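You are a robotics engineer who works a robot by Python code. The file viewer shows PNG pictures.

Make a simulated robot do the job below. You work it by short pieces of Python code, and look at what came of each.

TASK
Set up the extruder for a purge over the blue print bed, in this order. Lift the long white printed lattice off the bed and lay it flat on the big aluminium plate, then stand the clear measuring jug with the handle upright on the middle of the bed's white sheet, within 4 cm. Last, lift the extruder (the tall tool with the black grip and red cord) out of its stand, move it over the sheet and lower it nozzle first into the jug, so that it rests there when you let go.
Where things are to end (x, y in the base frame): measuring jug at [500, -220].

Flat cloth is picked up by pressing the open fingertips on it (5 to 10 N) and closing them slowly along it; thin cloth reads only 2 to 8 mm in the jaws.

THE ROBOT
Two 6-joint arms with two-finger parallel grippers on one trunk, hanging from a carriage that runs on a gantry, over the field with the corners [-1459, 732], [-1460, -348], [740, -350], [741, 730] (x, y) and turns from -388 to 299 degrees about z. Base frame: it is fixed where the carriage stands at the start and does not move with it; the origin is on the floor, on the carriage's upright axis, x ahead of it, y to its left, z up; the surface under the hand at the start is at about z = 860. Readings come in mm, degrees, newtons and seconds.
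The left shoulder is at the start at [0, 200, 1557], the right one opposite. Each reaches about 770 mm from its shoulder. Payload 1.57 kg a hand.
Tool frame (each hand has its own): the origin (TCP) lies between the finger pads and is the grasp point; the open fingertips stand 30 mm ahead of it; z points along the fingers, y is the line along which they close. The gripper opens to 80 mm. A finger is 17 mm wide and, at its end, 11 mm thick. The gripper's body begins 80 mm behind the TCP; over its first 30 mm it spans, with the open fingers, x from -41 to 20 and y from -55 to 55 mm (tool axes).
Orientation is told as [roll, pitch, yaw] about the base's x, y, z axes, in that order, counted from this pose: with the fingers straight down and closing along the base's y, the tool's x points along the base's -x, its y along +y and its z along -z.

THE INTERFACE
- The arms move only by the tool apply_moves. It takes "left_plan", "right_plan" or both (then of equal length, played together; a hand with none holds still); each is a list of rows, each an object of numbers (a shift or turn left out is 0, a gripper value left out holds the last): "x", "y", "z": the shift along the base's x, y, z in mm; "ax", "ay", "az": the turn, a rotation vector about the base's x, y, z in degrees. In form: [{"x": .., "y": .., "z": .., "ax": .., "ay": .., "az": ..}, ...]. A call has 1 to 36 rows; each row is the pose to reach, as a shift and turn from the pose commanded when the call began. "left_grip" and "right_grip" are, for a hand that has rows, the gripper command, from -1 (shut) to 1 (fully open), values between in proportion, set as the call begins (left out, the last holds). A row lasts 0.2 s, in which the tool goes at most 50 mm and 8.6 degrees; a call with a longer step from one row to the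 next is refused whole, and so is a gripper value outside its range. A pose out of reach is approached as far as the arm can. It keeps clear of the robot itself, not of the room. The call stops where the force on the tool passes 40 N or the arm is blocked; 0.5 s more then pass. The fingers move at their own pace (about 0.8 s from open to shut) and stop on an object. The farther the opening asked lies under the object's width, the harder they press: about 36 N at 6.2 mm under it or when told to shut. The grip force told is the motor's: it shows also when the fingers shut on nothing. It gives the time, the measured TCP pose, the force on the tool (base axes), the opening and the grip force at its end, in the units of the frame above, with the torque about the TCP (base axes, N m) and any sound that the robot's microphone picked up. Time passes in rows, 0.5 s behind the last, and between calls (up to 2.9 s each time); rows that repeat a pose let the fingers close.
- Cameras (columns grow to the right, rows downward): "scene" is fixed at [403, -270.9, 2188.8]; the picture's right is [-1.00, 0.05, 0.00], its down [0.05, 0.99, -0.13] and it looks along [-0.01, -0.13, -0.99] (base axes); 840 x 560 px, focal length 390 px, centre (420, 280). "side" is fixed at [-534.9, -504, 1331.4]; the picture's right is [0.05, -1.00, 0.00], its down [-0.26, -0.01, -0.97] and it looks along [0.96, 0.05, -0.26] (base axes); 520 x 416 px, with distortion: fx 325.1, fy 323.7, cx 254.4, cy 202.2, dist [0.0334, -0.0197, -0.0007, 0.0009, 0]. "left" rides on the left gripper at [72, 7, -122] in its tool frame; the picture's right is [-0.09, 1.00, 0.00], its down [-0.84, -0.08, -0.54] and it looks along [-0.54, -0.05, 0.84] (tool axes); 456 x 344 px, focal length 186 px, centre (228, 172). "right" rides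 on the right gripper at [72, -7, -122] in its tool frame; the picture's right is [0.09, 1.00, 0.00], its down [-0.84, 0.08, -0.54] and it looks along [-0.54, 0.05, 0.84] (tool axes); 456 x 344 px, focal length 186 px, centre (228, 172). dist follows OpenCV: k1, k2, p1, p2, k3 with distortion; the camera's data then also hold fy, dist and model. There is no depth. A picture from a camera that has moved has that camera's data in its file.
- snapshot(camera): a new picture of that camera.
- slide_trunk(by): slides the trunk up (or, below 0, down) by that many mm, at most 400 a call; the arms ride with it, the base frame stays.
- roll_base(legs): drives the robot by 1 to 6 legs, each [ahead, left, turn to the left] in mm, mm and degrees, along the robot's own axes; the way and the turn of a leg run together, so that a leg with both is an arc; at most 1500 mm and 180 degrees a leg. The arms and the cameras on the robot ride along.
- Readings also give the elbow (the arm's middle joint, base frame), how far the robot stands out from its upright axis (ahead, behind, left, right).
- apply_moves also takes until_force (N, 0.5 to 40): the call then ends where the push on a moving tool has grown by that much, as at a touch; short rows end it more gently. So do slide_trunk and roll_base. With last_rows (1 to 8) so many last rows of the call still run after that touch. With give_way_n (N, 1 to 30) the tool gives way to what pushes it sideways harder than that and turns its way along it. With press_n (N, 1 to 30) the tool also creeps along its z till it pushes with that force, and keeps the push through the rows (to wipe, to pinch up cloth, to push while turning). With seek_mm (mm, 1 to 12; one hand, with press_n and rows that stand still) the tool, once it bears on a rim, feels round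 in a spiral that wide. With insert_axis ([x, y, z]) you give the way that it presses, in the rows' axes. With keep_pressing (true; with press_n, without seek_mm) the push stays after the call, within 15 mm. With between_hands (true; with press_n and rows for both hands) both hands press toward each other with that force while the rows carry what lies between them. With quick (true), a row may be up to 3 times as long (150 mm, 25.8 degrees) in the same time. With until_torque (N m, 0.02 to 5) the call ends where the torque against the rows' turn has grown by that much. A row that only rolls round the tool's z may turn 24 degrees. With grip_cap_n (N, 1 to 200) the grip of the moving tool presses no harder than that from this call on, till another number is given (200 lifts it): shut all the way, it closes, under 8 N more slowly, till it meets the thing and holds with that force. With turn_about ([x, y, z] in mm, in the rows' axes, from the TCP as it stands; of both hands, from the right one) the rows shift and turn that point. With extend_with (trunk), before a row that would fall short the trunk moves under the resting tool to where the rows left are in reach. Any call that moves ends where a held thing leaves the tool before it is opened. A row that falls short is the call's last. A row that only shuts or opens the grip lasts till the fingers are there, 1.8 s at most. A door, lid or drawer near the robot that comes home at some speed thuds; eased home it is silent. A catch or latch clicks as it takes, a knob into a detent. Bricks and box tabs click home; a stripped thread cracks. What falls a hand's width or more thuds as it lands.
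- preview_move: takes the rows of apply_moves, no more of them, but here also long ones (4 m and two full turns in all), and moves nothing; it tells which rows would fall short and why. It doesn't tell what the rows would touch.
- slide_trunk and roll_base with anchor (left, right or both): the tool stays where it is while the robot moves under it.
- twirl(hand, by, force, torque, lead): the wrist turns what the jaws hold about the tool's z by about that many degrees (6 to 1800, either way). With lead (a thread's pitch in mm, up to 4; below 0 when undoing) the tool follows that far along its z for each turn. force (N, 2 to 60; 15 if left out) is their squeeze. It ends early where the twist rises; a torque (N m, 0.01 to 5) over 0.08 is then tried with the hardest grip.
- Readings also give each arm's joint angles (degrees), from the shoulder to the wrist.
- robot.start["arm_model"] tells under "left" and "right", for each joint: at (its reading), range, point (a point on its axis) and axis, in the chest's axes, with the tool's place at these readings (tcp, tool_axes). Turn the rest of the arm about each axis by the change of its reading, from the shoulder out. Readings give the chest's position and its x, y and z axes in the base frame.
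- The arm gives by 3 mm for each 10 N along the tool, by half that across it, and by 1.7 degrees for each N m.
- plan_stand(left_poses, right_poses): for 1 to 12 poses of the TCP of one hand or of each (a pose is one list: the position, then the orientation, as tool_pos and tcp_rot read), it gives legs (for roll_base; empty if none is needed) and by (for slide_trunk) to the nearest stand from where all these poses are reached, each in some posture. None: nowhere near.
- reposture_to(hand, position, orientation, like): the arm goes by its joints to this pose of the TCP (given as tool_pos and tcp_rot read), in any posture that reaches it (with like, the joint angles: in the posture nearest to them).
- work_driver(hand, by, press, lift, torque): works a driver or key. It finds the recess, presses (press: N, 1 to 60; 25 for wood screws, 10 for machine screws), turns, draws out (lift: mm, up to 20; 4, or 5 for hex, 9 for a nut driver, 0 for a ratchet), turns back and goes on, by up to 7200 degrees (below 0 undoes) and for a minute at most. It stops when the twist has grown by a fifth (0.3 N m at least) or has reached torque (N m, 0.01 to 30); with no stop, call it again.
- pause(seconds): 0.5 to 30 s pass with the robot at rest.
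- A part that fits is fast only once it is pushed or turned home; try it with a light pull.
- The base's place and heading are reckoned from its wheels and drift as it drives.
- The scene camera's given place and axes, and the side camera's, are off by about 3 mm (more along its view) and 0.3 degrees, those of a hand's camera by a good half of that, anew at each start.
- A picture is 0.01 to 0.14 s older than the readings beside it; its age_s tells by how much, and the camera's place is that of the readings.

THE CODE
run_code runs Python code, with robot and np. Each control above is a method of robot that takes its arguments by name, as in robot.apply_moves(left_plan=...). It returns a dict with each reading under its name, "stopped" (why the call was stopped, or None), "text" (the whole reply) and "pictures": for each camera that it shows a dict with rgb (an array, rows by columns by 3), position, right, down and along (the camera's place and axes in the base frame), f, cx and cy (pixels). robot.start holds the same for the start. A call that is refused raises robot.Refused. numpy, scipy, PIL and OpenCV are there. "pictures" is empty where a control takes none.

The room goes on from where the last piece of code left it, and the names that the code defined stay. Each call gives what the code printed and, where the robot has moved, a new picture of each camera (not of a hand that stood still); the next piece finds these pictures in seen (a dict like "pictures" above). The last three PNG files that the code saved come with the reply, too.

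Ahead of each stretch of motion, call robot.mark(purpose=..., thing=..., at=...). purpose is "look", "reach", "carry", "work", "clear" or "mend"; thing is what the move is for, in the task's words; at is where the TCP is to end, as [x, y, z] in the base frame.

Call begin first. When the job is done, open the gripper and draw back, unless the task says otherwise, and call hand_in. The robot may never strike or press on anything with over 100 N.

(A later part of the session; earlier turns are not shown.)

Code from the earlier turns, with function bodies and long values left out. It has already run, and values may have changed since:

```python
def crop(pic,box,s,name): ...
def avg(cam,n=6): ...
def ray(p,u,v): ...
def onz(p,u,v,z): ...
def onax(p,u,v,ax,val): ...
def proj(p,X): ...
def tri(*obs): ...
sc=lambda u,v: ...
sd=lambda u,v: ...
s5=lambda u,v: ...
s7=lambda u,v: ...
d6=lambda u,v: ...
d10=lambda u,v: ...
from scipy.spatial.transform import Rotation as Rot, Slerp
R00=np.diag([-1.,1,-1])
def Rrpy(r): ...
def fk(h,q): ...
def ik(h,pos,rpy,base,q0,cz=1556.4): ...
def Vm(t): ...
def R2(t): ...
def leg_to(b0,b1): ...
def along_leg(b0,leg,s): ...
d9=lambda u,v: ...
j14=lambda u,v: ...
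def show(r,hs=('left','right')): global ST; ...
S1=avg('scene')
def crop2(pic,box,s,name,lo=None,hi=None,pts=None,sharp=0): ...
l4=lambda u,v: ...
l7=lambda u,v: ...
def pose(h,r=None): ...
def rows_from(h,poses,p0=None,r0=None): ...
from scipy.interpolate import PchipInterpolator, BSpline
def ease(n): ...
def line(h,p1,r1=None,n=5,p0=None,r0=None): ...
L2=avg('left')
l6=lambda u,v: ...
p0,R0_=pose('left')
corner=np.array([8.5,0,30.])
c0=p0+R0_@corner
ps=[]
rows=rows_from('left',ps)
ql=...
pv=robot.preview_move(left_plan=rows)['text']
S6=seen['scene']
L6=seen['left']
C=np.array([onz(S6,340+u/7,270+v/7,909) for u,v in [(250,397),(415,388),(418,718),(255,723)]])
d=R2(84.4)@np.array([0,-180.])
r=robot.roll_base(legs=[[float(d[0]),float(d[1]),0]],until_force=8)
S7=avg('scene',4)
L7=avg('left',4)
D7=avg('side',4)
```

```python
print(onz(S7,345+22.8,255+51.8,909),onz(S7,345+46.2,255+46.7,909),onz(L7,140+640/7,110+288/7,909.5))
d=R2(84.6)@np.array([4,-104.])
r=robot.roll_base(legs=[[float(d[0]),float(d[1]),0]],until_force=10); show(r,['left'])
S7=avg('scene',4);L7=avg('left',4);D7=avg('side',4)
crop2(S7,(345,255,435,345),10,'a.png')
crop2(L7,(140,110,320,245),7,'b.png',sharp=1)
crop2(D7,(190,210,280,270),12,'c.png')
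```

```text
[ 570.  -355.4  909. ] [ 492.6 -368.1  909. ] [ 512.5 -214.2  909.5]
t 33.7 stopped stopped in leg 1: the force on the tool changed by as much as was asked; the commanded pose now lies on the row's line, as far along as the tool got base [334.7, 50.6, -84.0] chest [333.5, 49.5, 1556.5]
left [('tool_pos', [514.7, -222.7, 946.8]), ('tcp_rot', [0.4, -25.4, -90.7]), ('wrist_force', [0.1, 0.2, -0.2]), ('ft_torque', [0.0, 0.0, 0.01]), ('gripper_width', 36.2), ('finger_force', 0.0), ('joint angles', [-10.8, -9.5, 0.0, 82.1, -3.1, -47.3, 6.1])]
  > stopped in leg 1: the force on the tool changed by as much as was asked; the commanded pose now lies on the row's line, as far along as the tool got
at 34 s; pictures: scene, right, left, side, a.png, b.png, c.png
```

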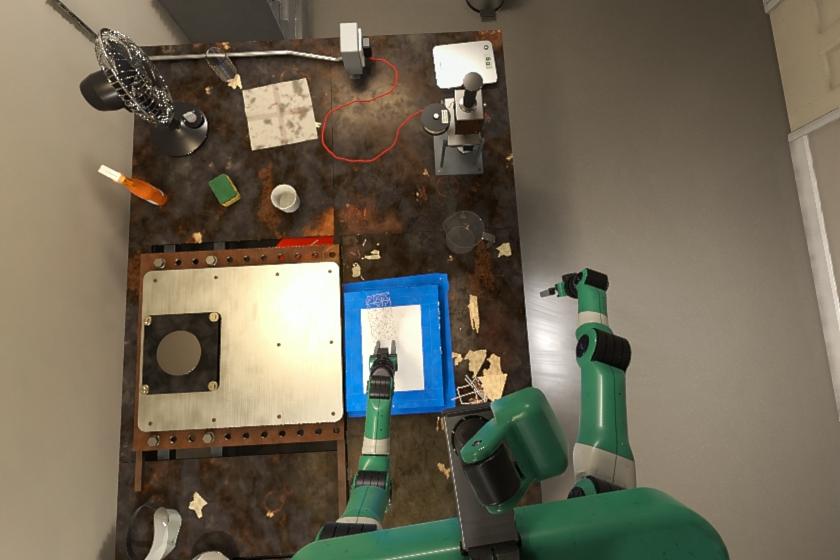

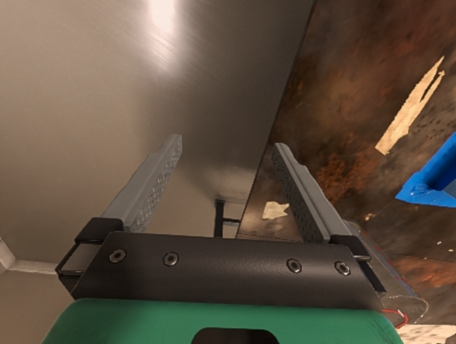

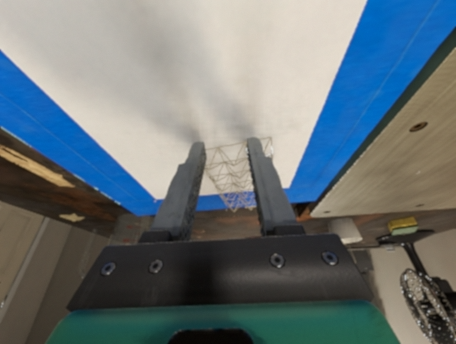

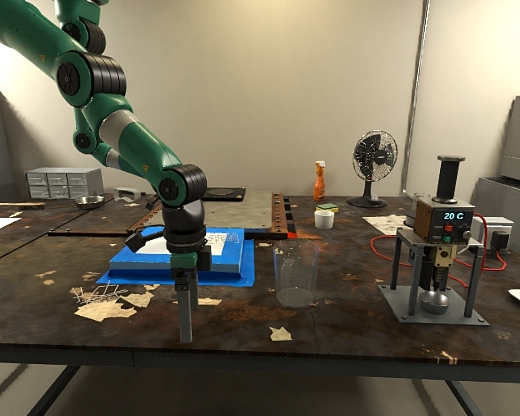

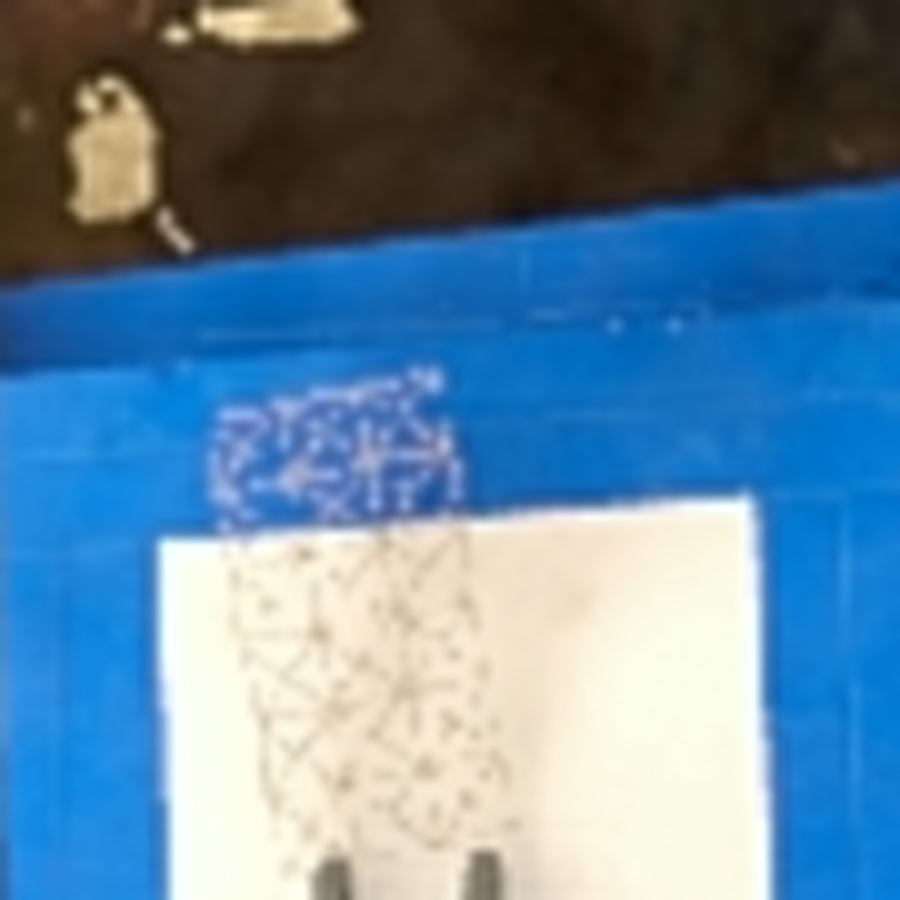

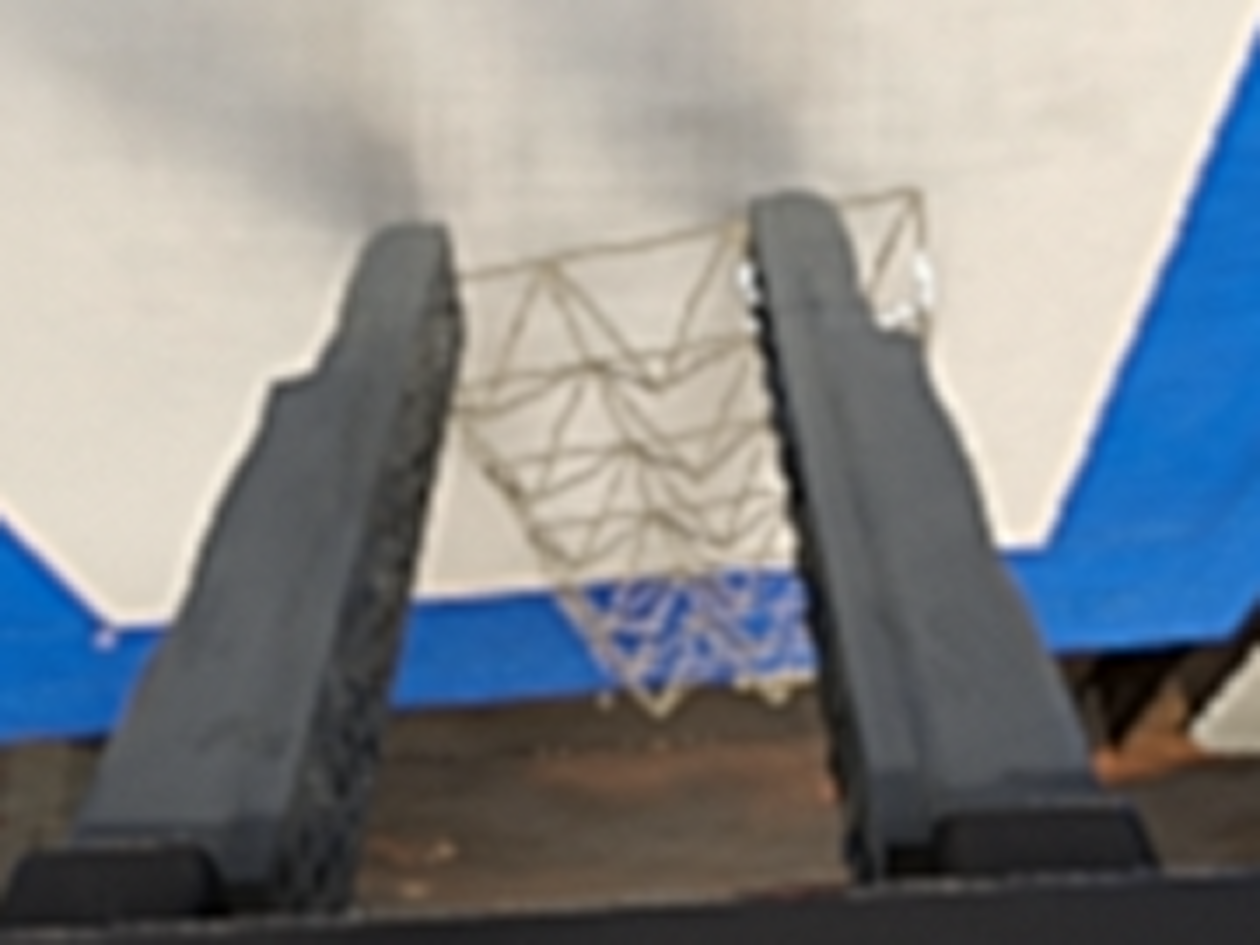

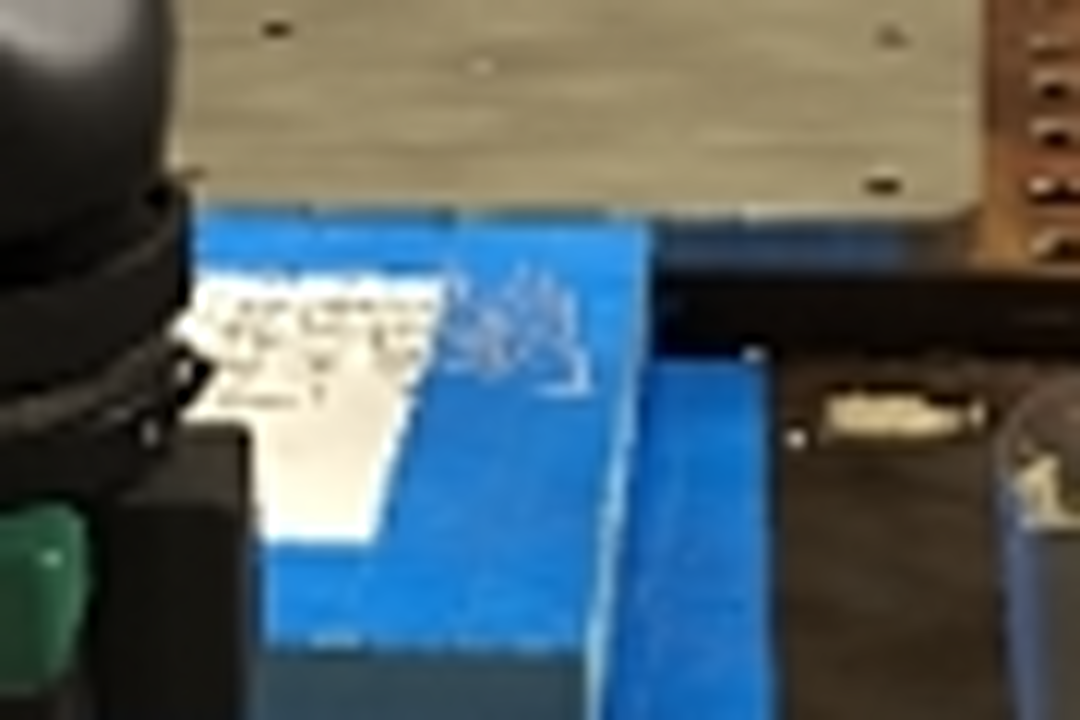

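```python
l7=lambda u,v:(L7,140+u/7,110+v/7)
n1,n2,n3=[onz(*l7(*p),908.7) for p in [(545,262),(735,228),(918,190)]]
f1,f2=onz(S7,345+20.5,255+41.5,909),onz(S7,345+44,255+37,909)
m=(n1+n2)/2; ax=(f1+f2)/2-m; ax[2]=0; print(n1,n2,n3,f1,f2,np.linalg.norm(ax)); ax/=np.linalg.norm(ax); yaw=np.degrees(np.arctan2(ax[1],ax[0])); print(yaw)
tgt=m-ax*19+[2.5,0,0]; tgt[2]=944.0; print(tgt)
r=robot.apply_moves(left_plan=rows_from('left',[((tgt[0]-1,tgt[1]+3,946.5),(0,-25,(yaw-90.7)/2)),(tgt+[0,2,0],(0,-25,yaw))]),left_grip=0.05); show(r,['left'])
L7=avg('left',4); crop2(L7,(140,110,320,245),7,'b.png',sharp=1)
```

```text
[ 504.1 -247.6  908.7] [ 531.2 -244.2  908.7] [ 556.  -239.9  908.7] [ 576.4 -389.7  909. ] [ 498.4 -400.5  909. ] 150.49755002510153
-82.45584083916745
[ 517.6 -227.1  944. ]
t 34.8 stopped None base [334.7, 50.6, -84.0] chest [333.5, 49.5, 1556.5]
left [('tool_pos', [518.1, -225.2, 945.0]), ('tcp_rot', [0.0, -25.0, -82.4]), ('wrist_force', [-0.5, 0.0, -0.3]), ('ft_torque', [-0.01, 0.01, 0.05]), ('gripper_width', 41.8), ('finger_force', 0.0), ('joint angles', [-13.2, -8.3, 0.0, 80.3, -8.4, -48.1, 19.2])]
  > left joints allow a turn about the tool's z of: [190.0, -150.0]
at 35 s; pictures: scene, left, side, b.png
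```

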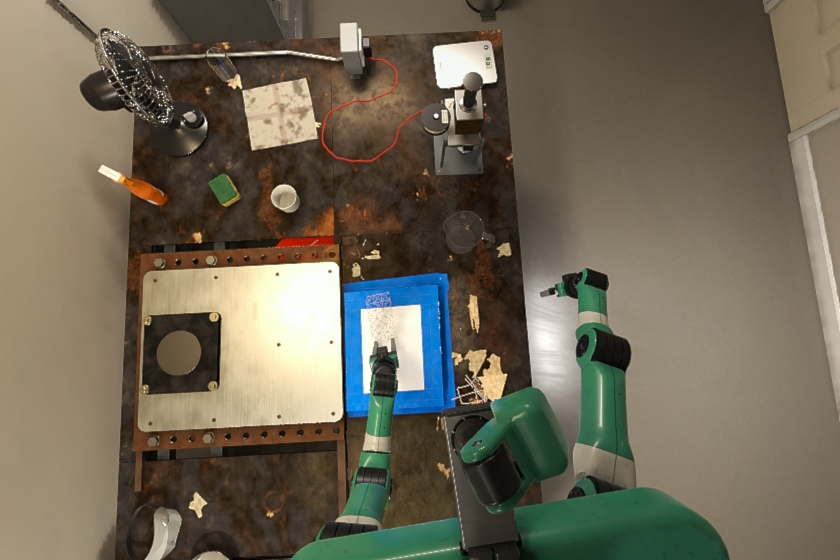

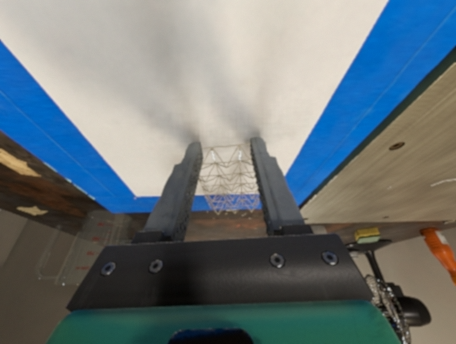

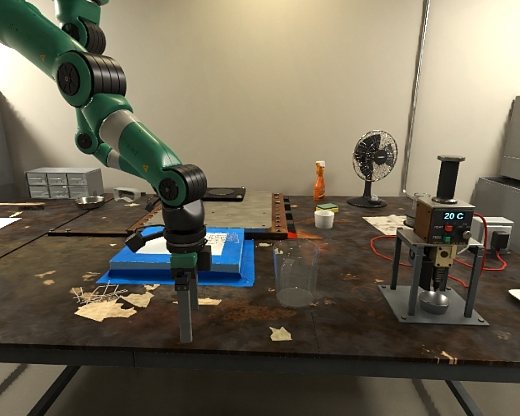

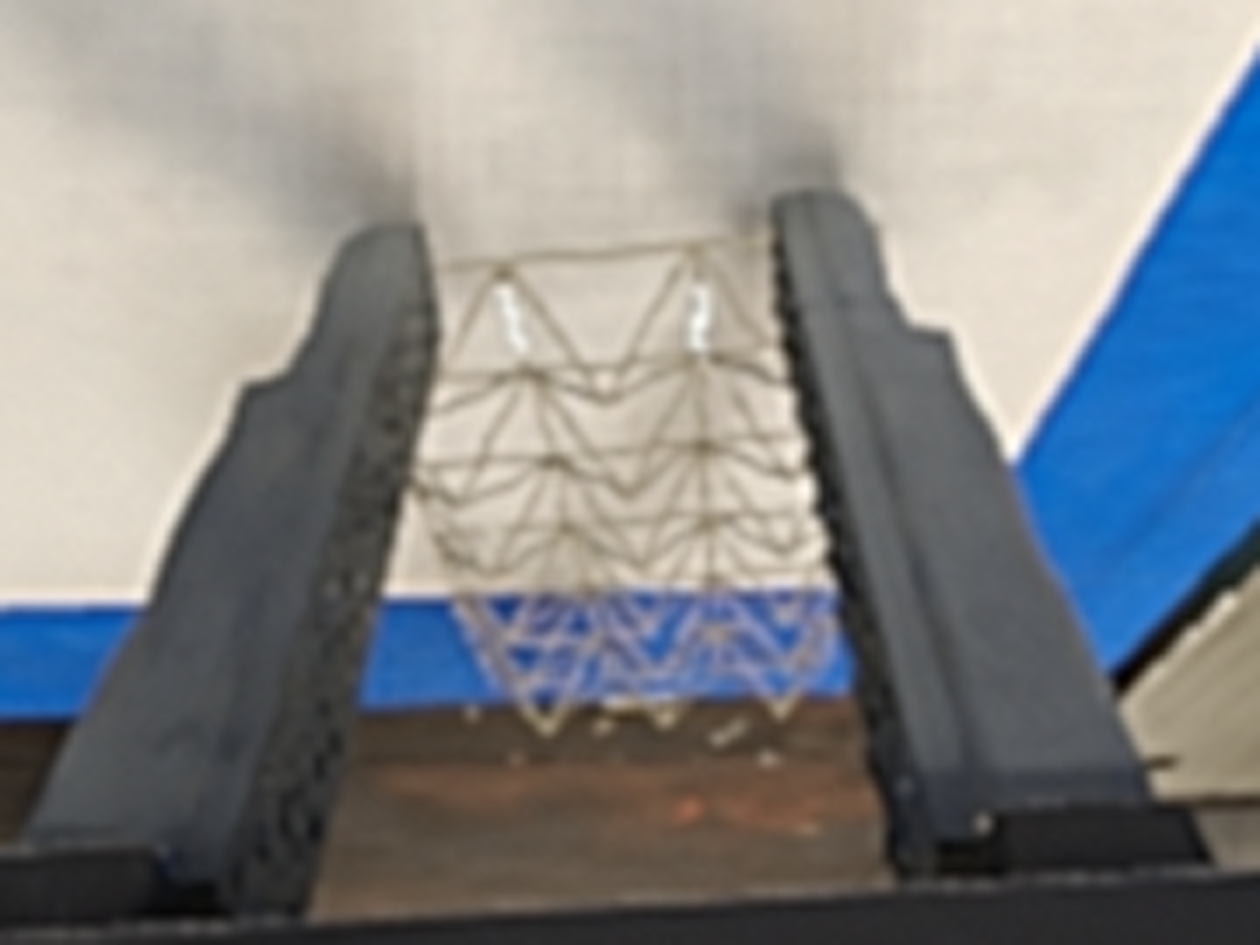

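```python
r=robot.roll_base(legs=[[66,1.5,0]],until_force=10); show(r,['left'])
S7=avg('scene',4);L7=avg('left',4);D7=avg('side',4)
crop2(S7,(345,255,435,345),10,'a.png')
crop2(L7,(140,110,320,245),7,'b.png',sharp=1)
crop2(D7,(190,210,280,270),12,'c.png')
```

```text
t 37.7 stopped None base [345.4, -15.8, -84.0] chest [341.7, -13.1, 1557.8]
left [('tool_pos', [526.6, -288.9, 945.3]), ('tcp_rot', [-0.1, -24.9, -82.5]), ('wrist_force', [0.2, 0.0, 0.1]), ('ft_torque', [0.0, 0.0, 0.0]), ('gripper_width', 41.8), ('finger_force', 0.1), ('joint angles', [-13.2, -8.3, 0.0, 80.4, -8.4, -48.2, 19.4])]
at 38 s; pictures: scene, right, left, side, a.png, b.png, c.png
```

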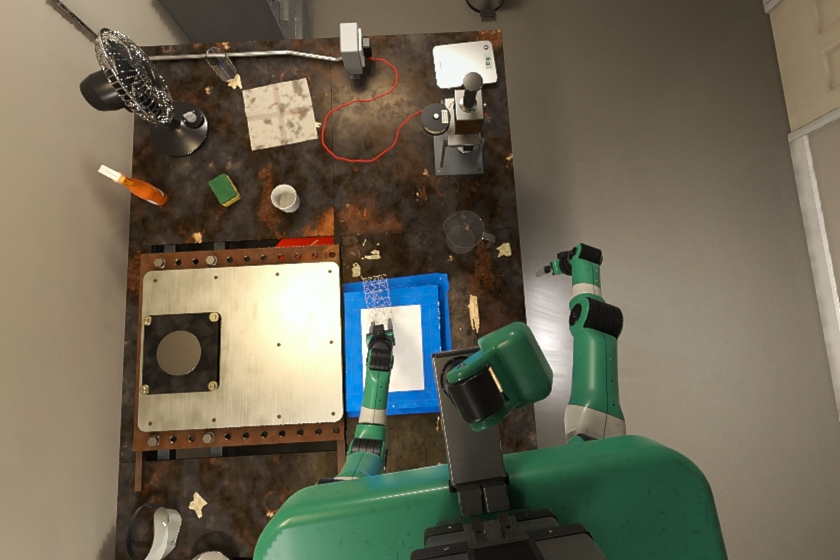

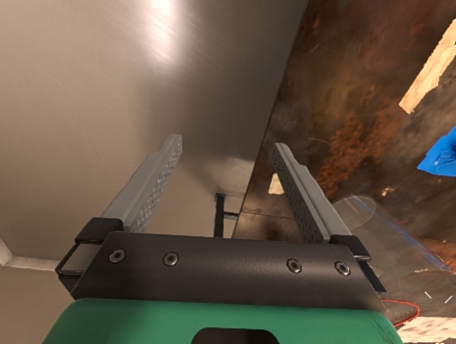

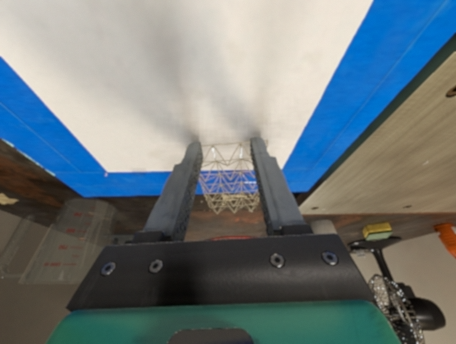

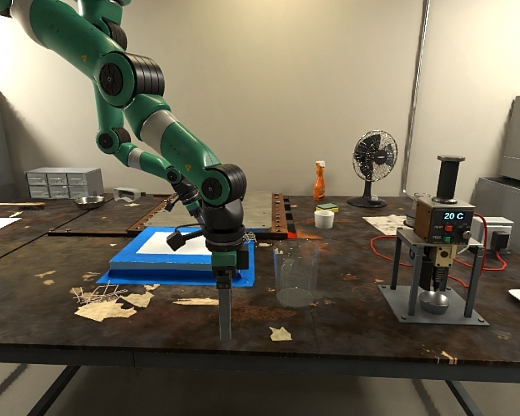

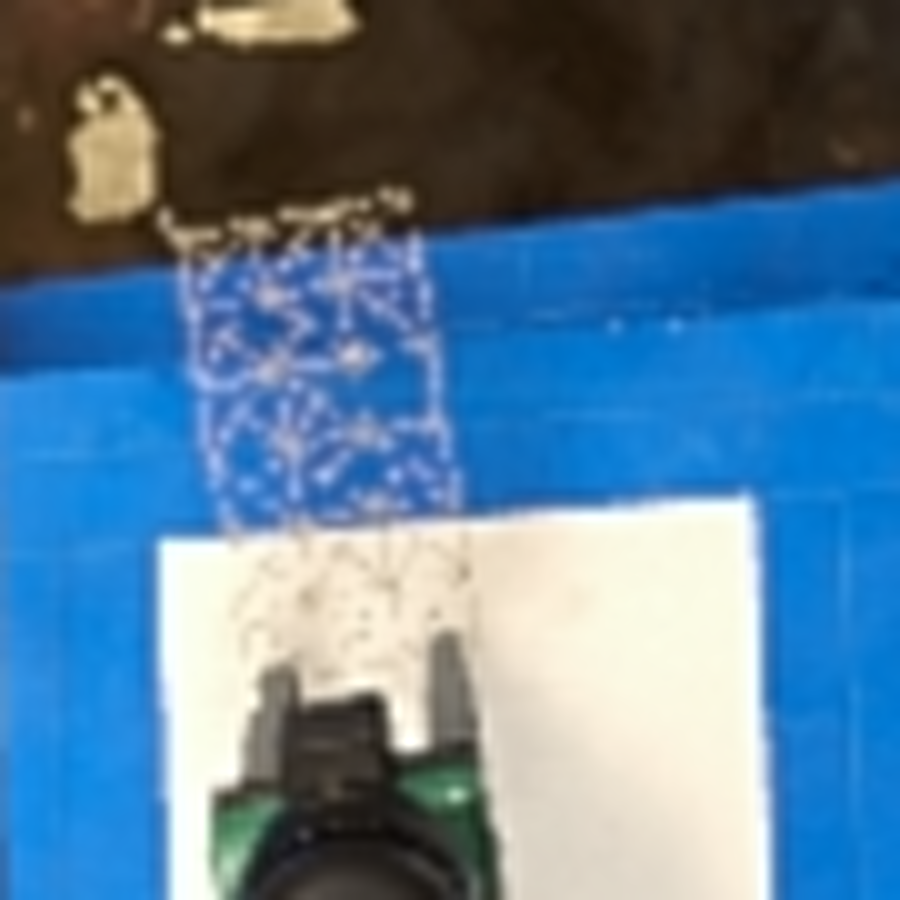

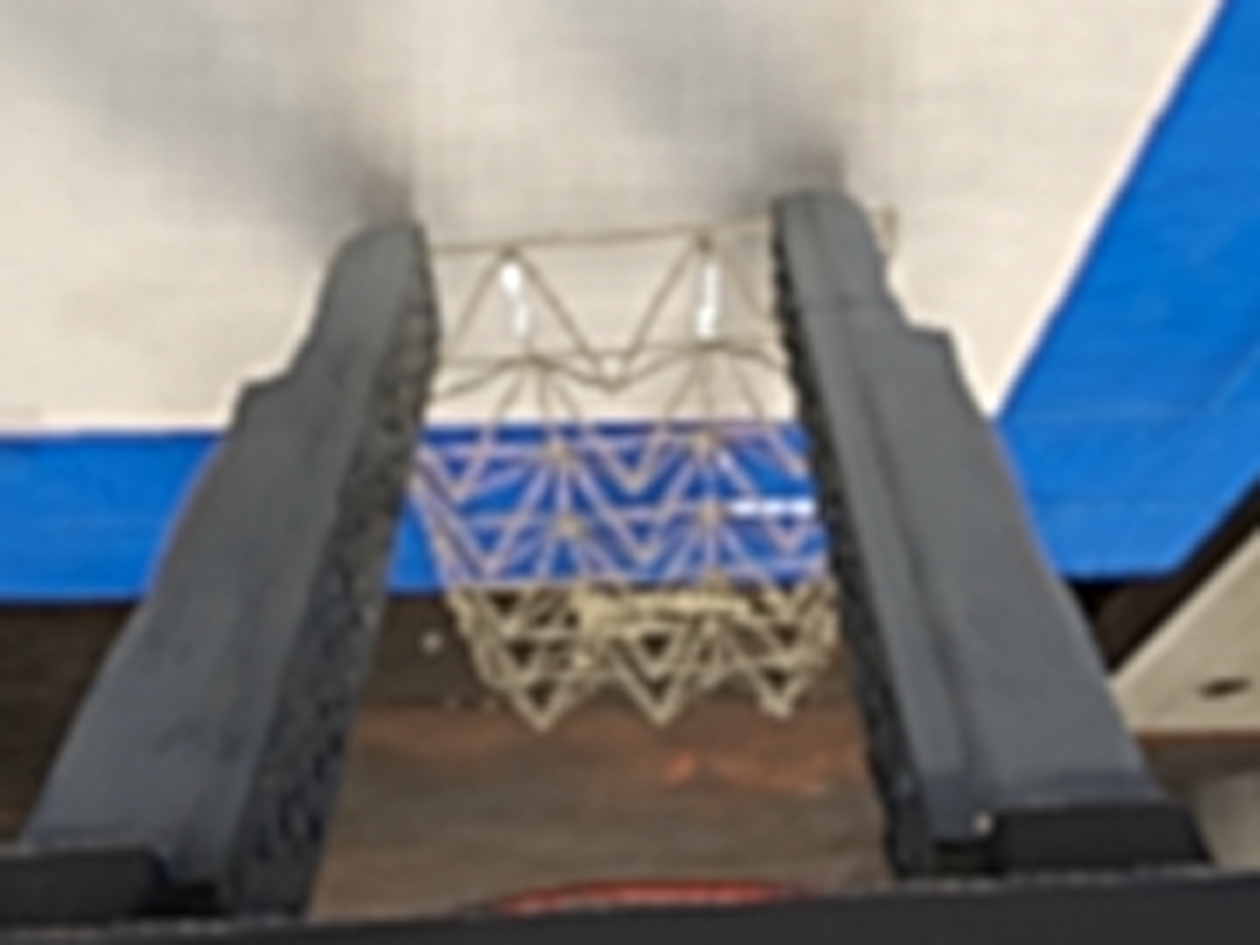

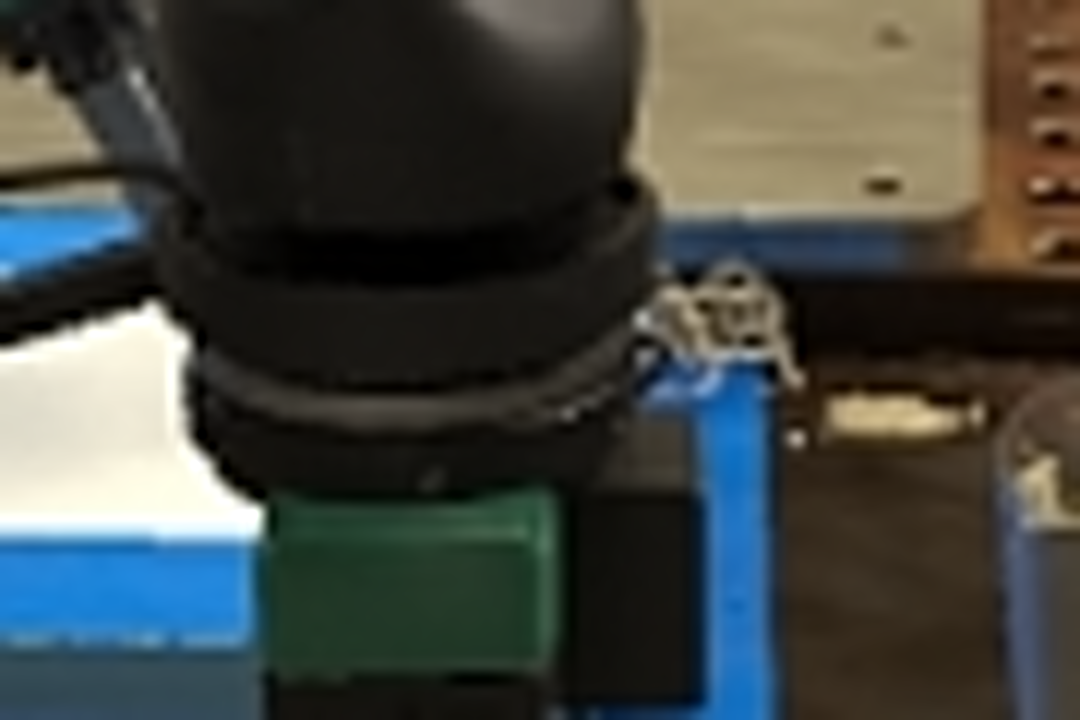

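```python
l7=lambda u,v:(L7,140+u/7,110+v/7)
n1,n2,g1,g2=[onz(*l7(*p),908.7) for p in [(510,246),(704,234),(572,527),(711,517)]]
f1,f2=onz(S7,345+17.6,255+23.5,909),onz(S7,345+41,255+19,909)
m=(n1+n2)/2; g=(g1+g2)/2; print(m,g,(f1+f2)/2,f1,f2,'edge',onz(*l7(300,597),908),onz(*l7(1120,576),908))
ax=(f1+f2)/2-m; ax[2]=0; ax/=np.linalg.norm(ax); yaw=np.degrees(np.arctan2(ax[1],ax[0])); print(yaw)
tgt=m+ax*((-423-m[1])/ax[1])+[2,0,0]; tgt[2]=964; print(tgt)
def curve(h,ctrl,r1,n,p0=None,r0=None,rs=None):
    p0=np.array(ST[h+'_tool_pos'] if p0 is None else p0,float); r0=np.array(ST[h+'_tcp_rot'] if r0 is None else r0,float)
    Pc=np.array([p0]+[np.array(c,float) for c in ctrl]); k=min(2,len(Pc)-1)
    sp=BSpline(np.r_[[0]*k,np.linspace(0,1,len(Pc)-k+1),[1]*k],Pc,k)
    u=np.linspace(0,1,500); X=sp(u); L=np.r_[0,np.cumsum(np.linalg.norm(np.diff(X,axis=0),axis=1))]
    sl=Slerp([0,1],Rot.concatenate([Rrpy(r0),Rrpy(r1)]))
    return [(sp(np.interp(s*L[-1],L,u)),sl(float(np.clip(rs(s) if rs else s,0,1)))) for s in ease(n)]
p0=np.array(ST['left_tool_pos'])
ps=curve('left',[p0+[0,4,26],p0+[4,-30,28],tgt+[-2,20,8],tgt],(0,-28,yaw),9)
rows=rows_from('left',ps); print([p for p,_ in ps])
pv=robot.preview_move(left_plan=rows)['text']; print(pv)
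if 'every row' in pv:
    robot.mark(purpose='reach',thing='long white printed lattice',at=[float(tgt[0]),-423,928])
    r=robot.apply_moves(left_plan=rows,left_grip=1); show(r,['left'])
    L8=avg('left',4); S8=avg('scene',4)
    crop2(L8,(110,0,340,200),5,'a.png',sharp=1)
    crop2(S8,(345,255,435,345),10,'b.png')
```

```text
[ 526.5 -307.5  908.7] [ 536.4 -387.4  908.7] [ 544.8 -455.5  909. ] [ 583.8 -450.   909. ] [ 505.8 -460.9  909. ] edge [ 468.2 -419.4  908. ] [ 639.1 -414.3  908. ]
-82.94195709676958
[ 542.8 -423.   964. ]
[array([ 526.6, -288.3,  950.7]), array([ 527.1, -290.1,  964.9]), array([ 529.3, -308. ,  972.6]), array([ 532.3, -332.7,  972.9]), array([ 535.4, -358.6,  972.7]), array([ 538.4, -383.3,  971.7]), array([ 540.8, -403.9,  969.1]), array([ 542.3, -417.9,  965.8]), array([ 542.8, -423. ,  964. ])]
every row is in reach
t 40.0 stopped None base [345.4, -15.7, -84.0] chest [341.7, -13.1, 1557.8]
left [('tool_pos', [544.6, -421.9, 961.9]), ('tcp_rot', [0.1, -28.1, -82.9]), ('wrist_force', [0.6, -0.1, -0.3]), ('ft_torque', [-0.02, -0.03, 0.0]), ('gripper_width', 79.8), ('finger_force', 0.0), ('joint angles', [-7.4, 15.7, 0.0, 53.9, -6.2, -41.9, 12.3])]
  > left joints allow a turn about the tool's z of: [180.0, -160.0]
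at 40 s; pictures: scene, left, side, a.png, b.png
```

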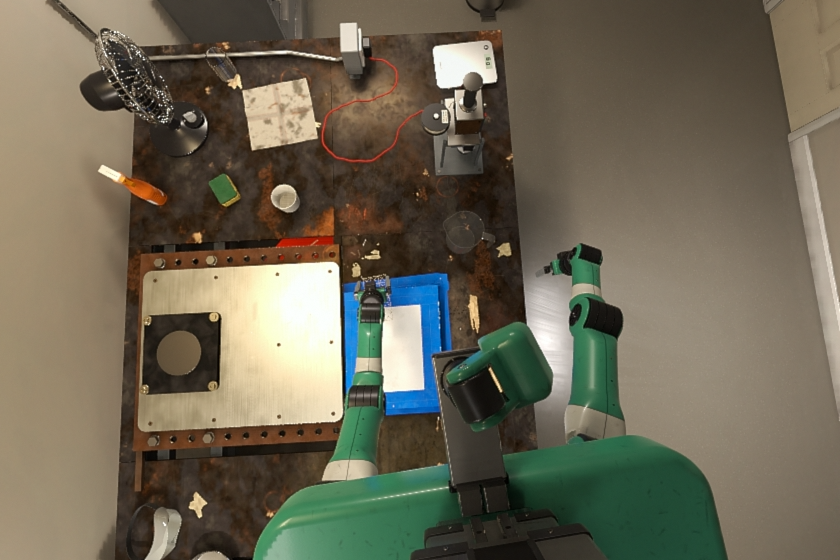

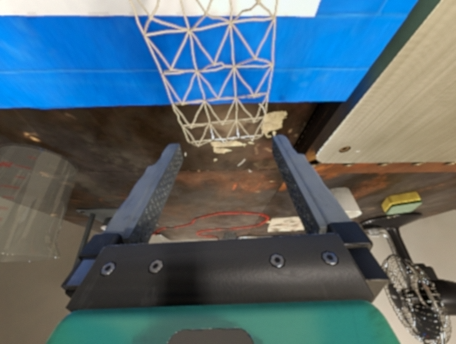

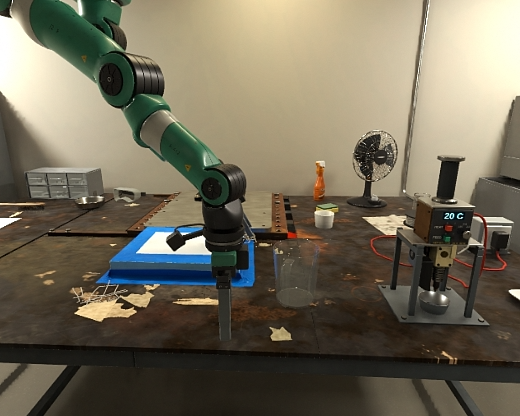

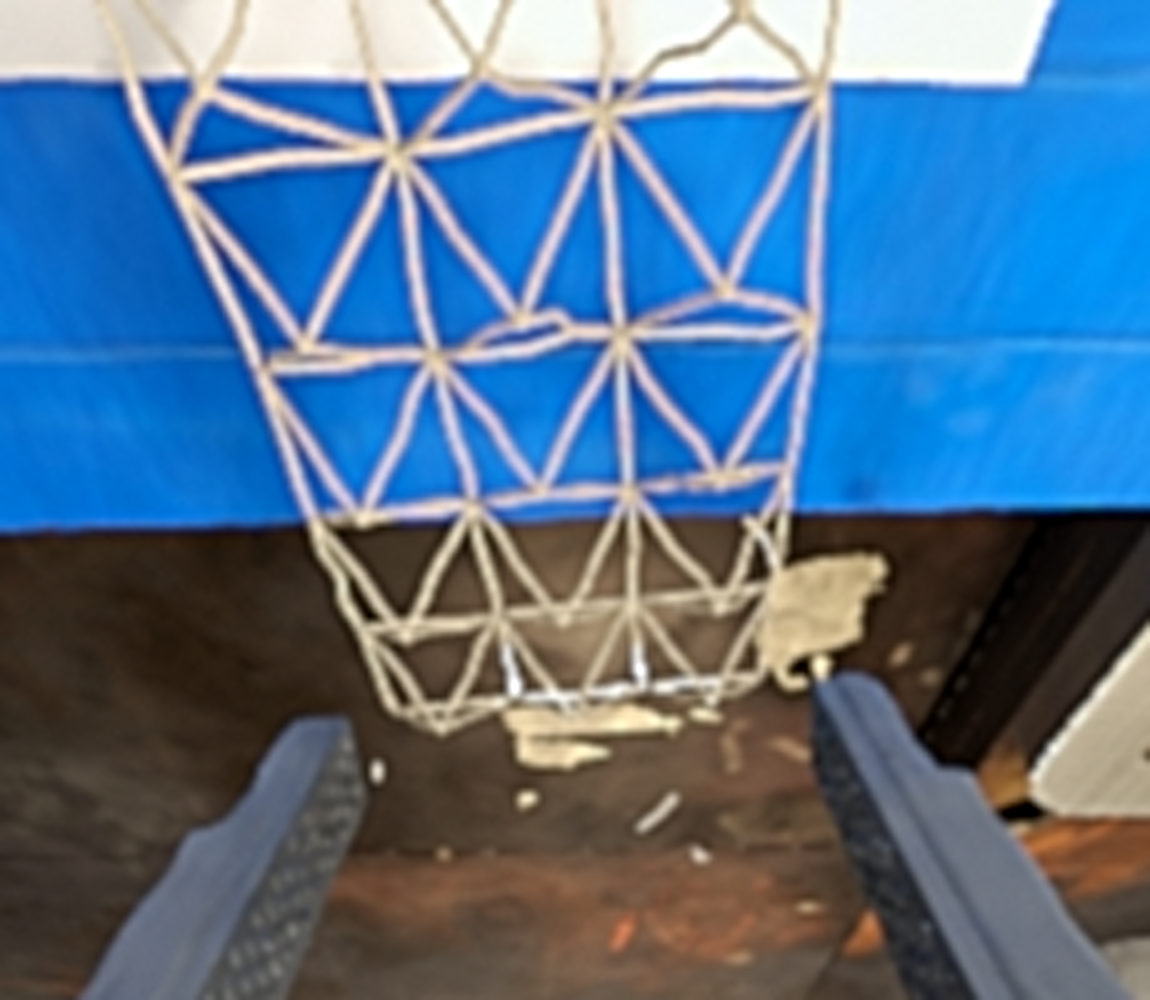

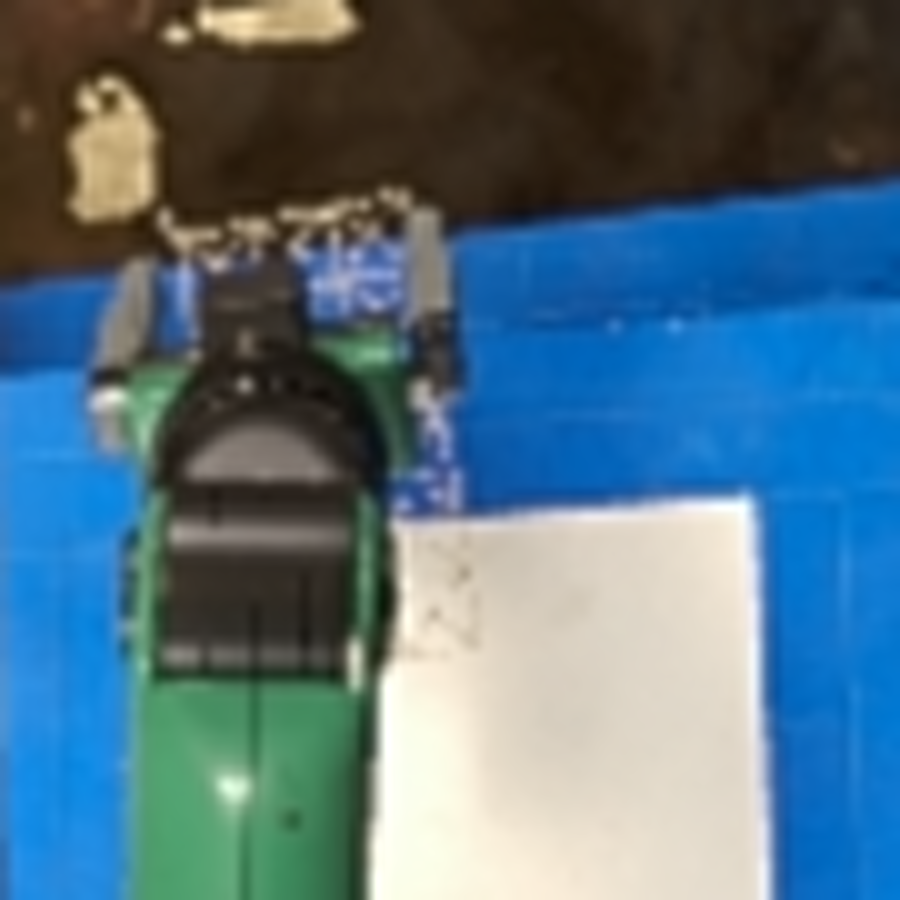

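```python
l5=lambda u,v:(L8,110+u/5,v/5)
A=np.array([onz(*l5(*p),908.7) for p in [(176,178),(262,372),(316,520),(362,628),(395,712)]])
B=np.array([onz(*l5(*p),908.7) for p in [(823,95),(812,325),(790,468),(772,585),(760,676)]])
print(np.c_[A[:,:2],B[:,:2],np.linalg.norm(A-B,axis=1)])
p,R=pose('left'); zc=(p+R@[8.5,0,30])[2]-2.3
a,b=onz(*l5(347,720),zc),onz(*l5(813,682),zc); print(a,b)
print('offset along tool y',((A+B)/2-(a+b)/2)@R[:,1])
print('edge',onz(*l5(280,523),908),onz(*l5(850,512),908))
print(robot.preview_move(left_plan=[dict(z=-15),dict(z=-35)])['text'])
```

```text
[[ 492.5 -361.3  569.  -350.9   77.2]
 [ 496.3 -385.9  574.5 -377.6   78.7]
 [ 498.4 -412.2  576.9 -401.1   79.3]
 [ 501.7 -438.   579.4 -426.6   78.6]
 [ 504.5 -463.9  582.5 -452.4   78.8]]
[ 500.2 -440.3  929.1] [ 584.8 -430.1  929.1]
offset along tool y [-1.9 -0.4 -1.3 -1.6 -1.9]
edge [ 492.  -413.5  908. ] [ 589.7 -410.4  908. ]
every row is in reach
at 40 s; pictures: scene, side
```

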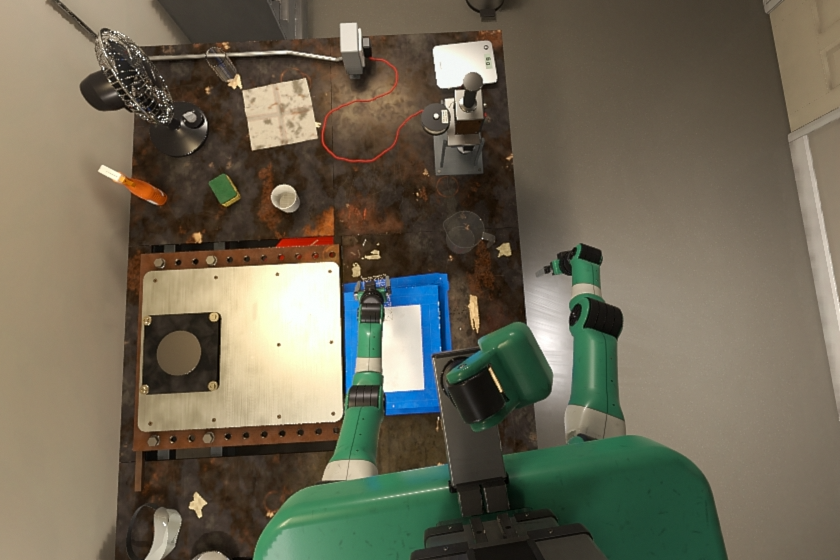

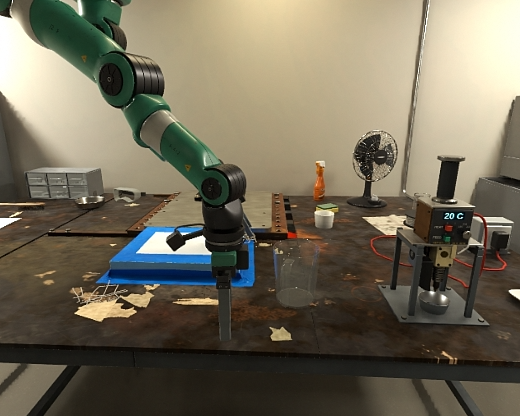

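```python
r=robot.apply_moves(left_plan=[dict(x=-1.3,y=1,z=-5),dict(x=-1.7,y=2,z=-13),dict(x=-1.7,y=2,z=-19)]); show(r,['left'])
L8=avg('left',4); crop2(L8,(130,60,320,190),7,'a.png',sharp=1,pts=np.r_[A,B])
```

```text
t 41.1 stopped None base [345.4, -15.7, -84.0] chest [341.7, -13.1, 1557.8]
left [('tool_pos', [540.7, -420.1, 943.6]), ('tcp_rot', [0.1, -28.0, -82.8]), ('wrist_force', [0.0, 0.8, 1.0]), ('ft_torque', [0.02, 0.0, -0.01]), ('gripper_width', 79.8), ('finger_force', 0.1), ('joint angles', [-8.1, 18.8, 0.0, 43.3, -7.9, -34.6, 15.0])]
  > left joints allow a turn about the tool's z of: [180.0, -150.0]
at 41 s; pictures: scene, left, side, a.png
```

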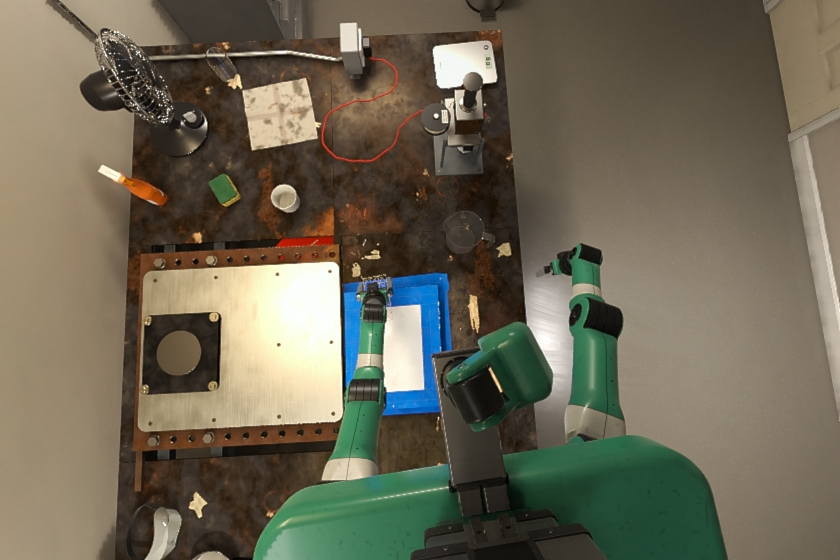

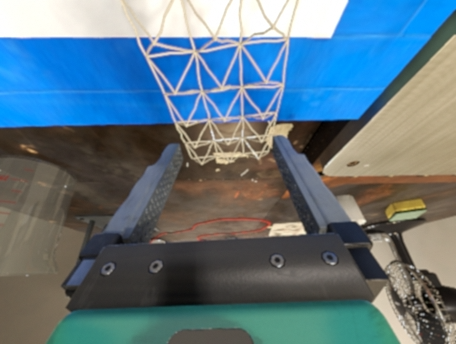

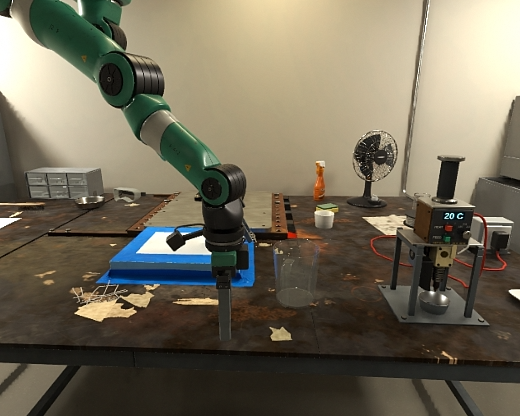

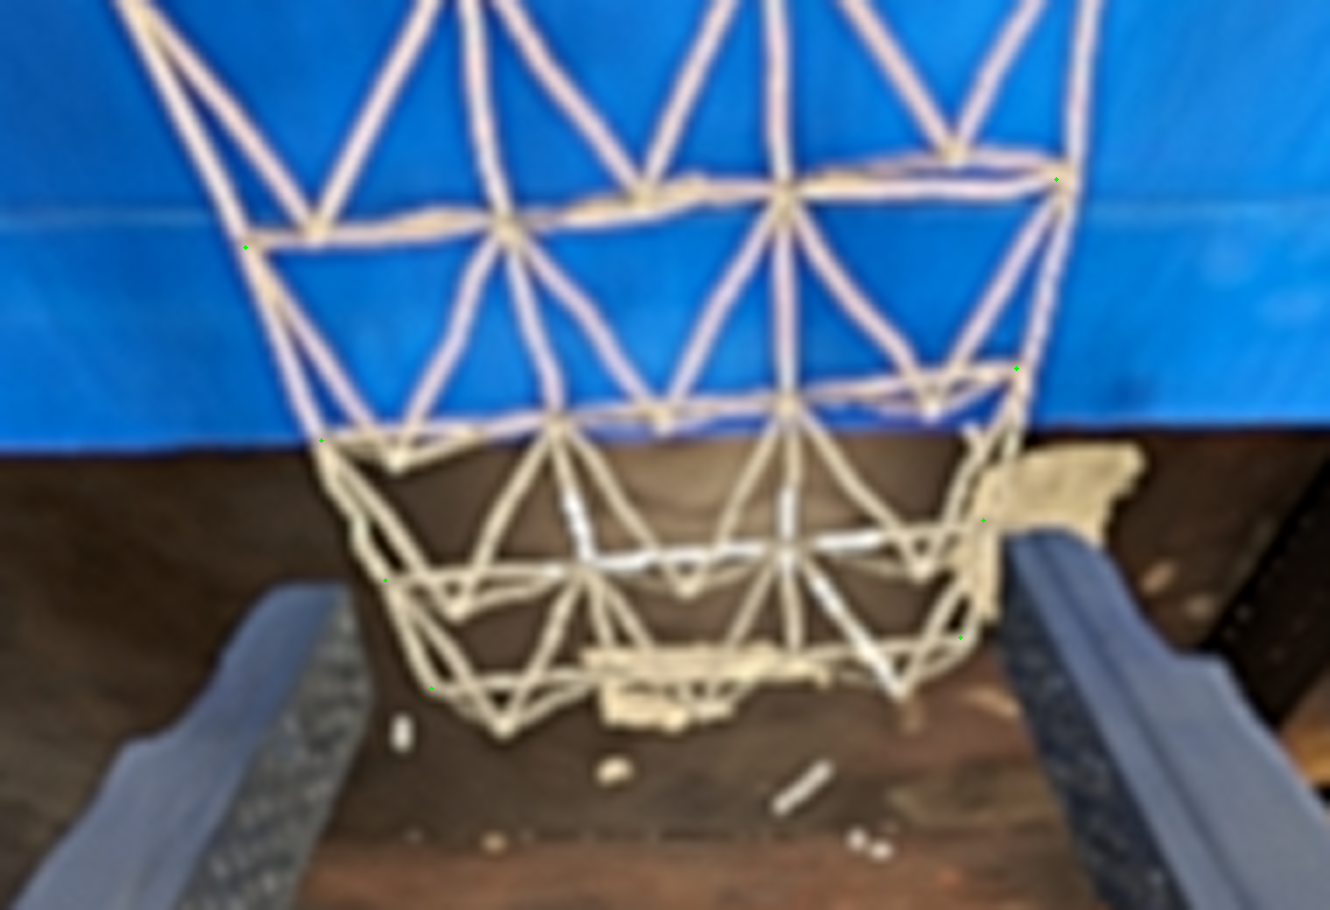

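```python
r=robot.apply_moves(left_plan=[dict(x=0.9,y=2,z=-3),dict(x=0.8,y=3.5,z=-7.5),dict(x=0.8,y=4,z=-10)]); show(r,['left'])
r=robot.apply_moves(left_plan=[dict(z=0)],left_grip=-1,grip_cap_n=7); show(r,['left'])
L9=avg('left',4); crop2(L9,(130,60,320,190),7,'a.png',sharp=1,pts=np.r_[A,B])
```

```text
t 42.3 stopped None base [345.4, -15.7, -84.0] chest [341.7, -13.1, 1557.8]
left [('tool_pos', [543.2, -417.5, 933.1]), ('tcp_rot', [0.0, -28.2, -83.0]), ('wrist_force', [0.3, -0.2, 0.1]), ('ft_torque', [0.01, 0.03, 0.03]), ('gripper_width', 79.8), ('finger_force', 0.1), ('joint angles', [-7.8, 20.0, 0.0, 38.3, -8.5, -30.8, 15.4])]
  > left joints allow a turn about the tool's z of: [180.0, -150.0]
t 43.1 stopped None base [345.4, -15.7, -84.0] chest [341.7, -13.1, 1557.8]
left [('tool_pos', [543.1, -417.2, 933.0]), ('tcp_rot', [0.0, -28.2, -83.0]), ('wrist_force', [-0.1, -0.2, 0.5]), ('ft_torque', [-0.01, -0.01, 0.0]), ('gripper_width', 75.3), ('finger_force', 7.6), ('joint angles', [-7.8, 20.0, 0.0, 38.4, -8.4, -30.9, 15.4])]
  > left joints allow a turn about the tool's z of: [180.0, -150.0]
at 43 s; pictures: scene, left, side, a.png
```

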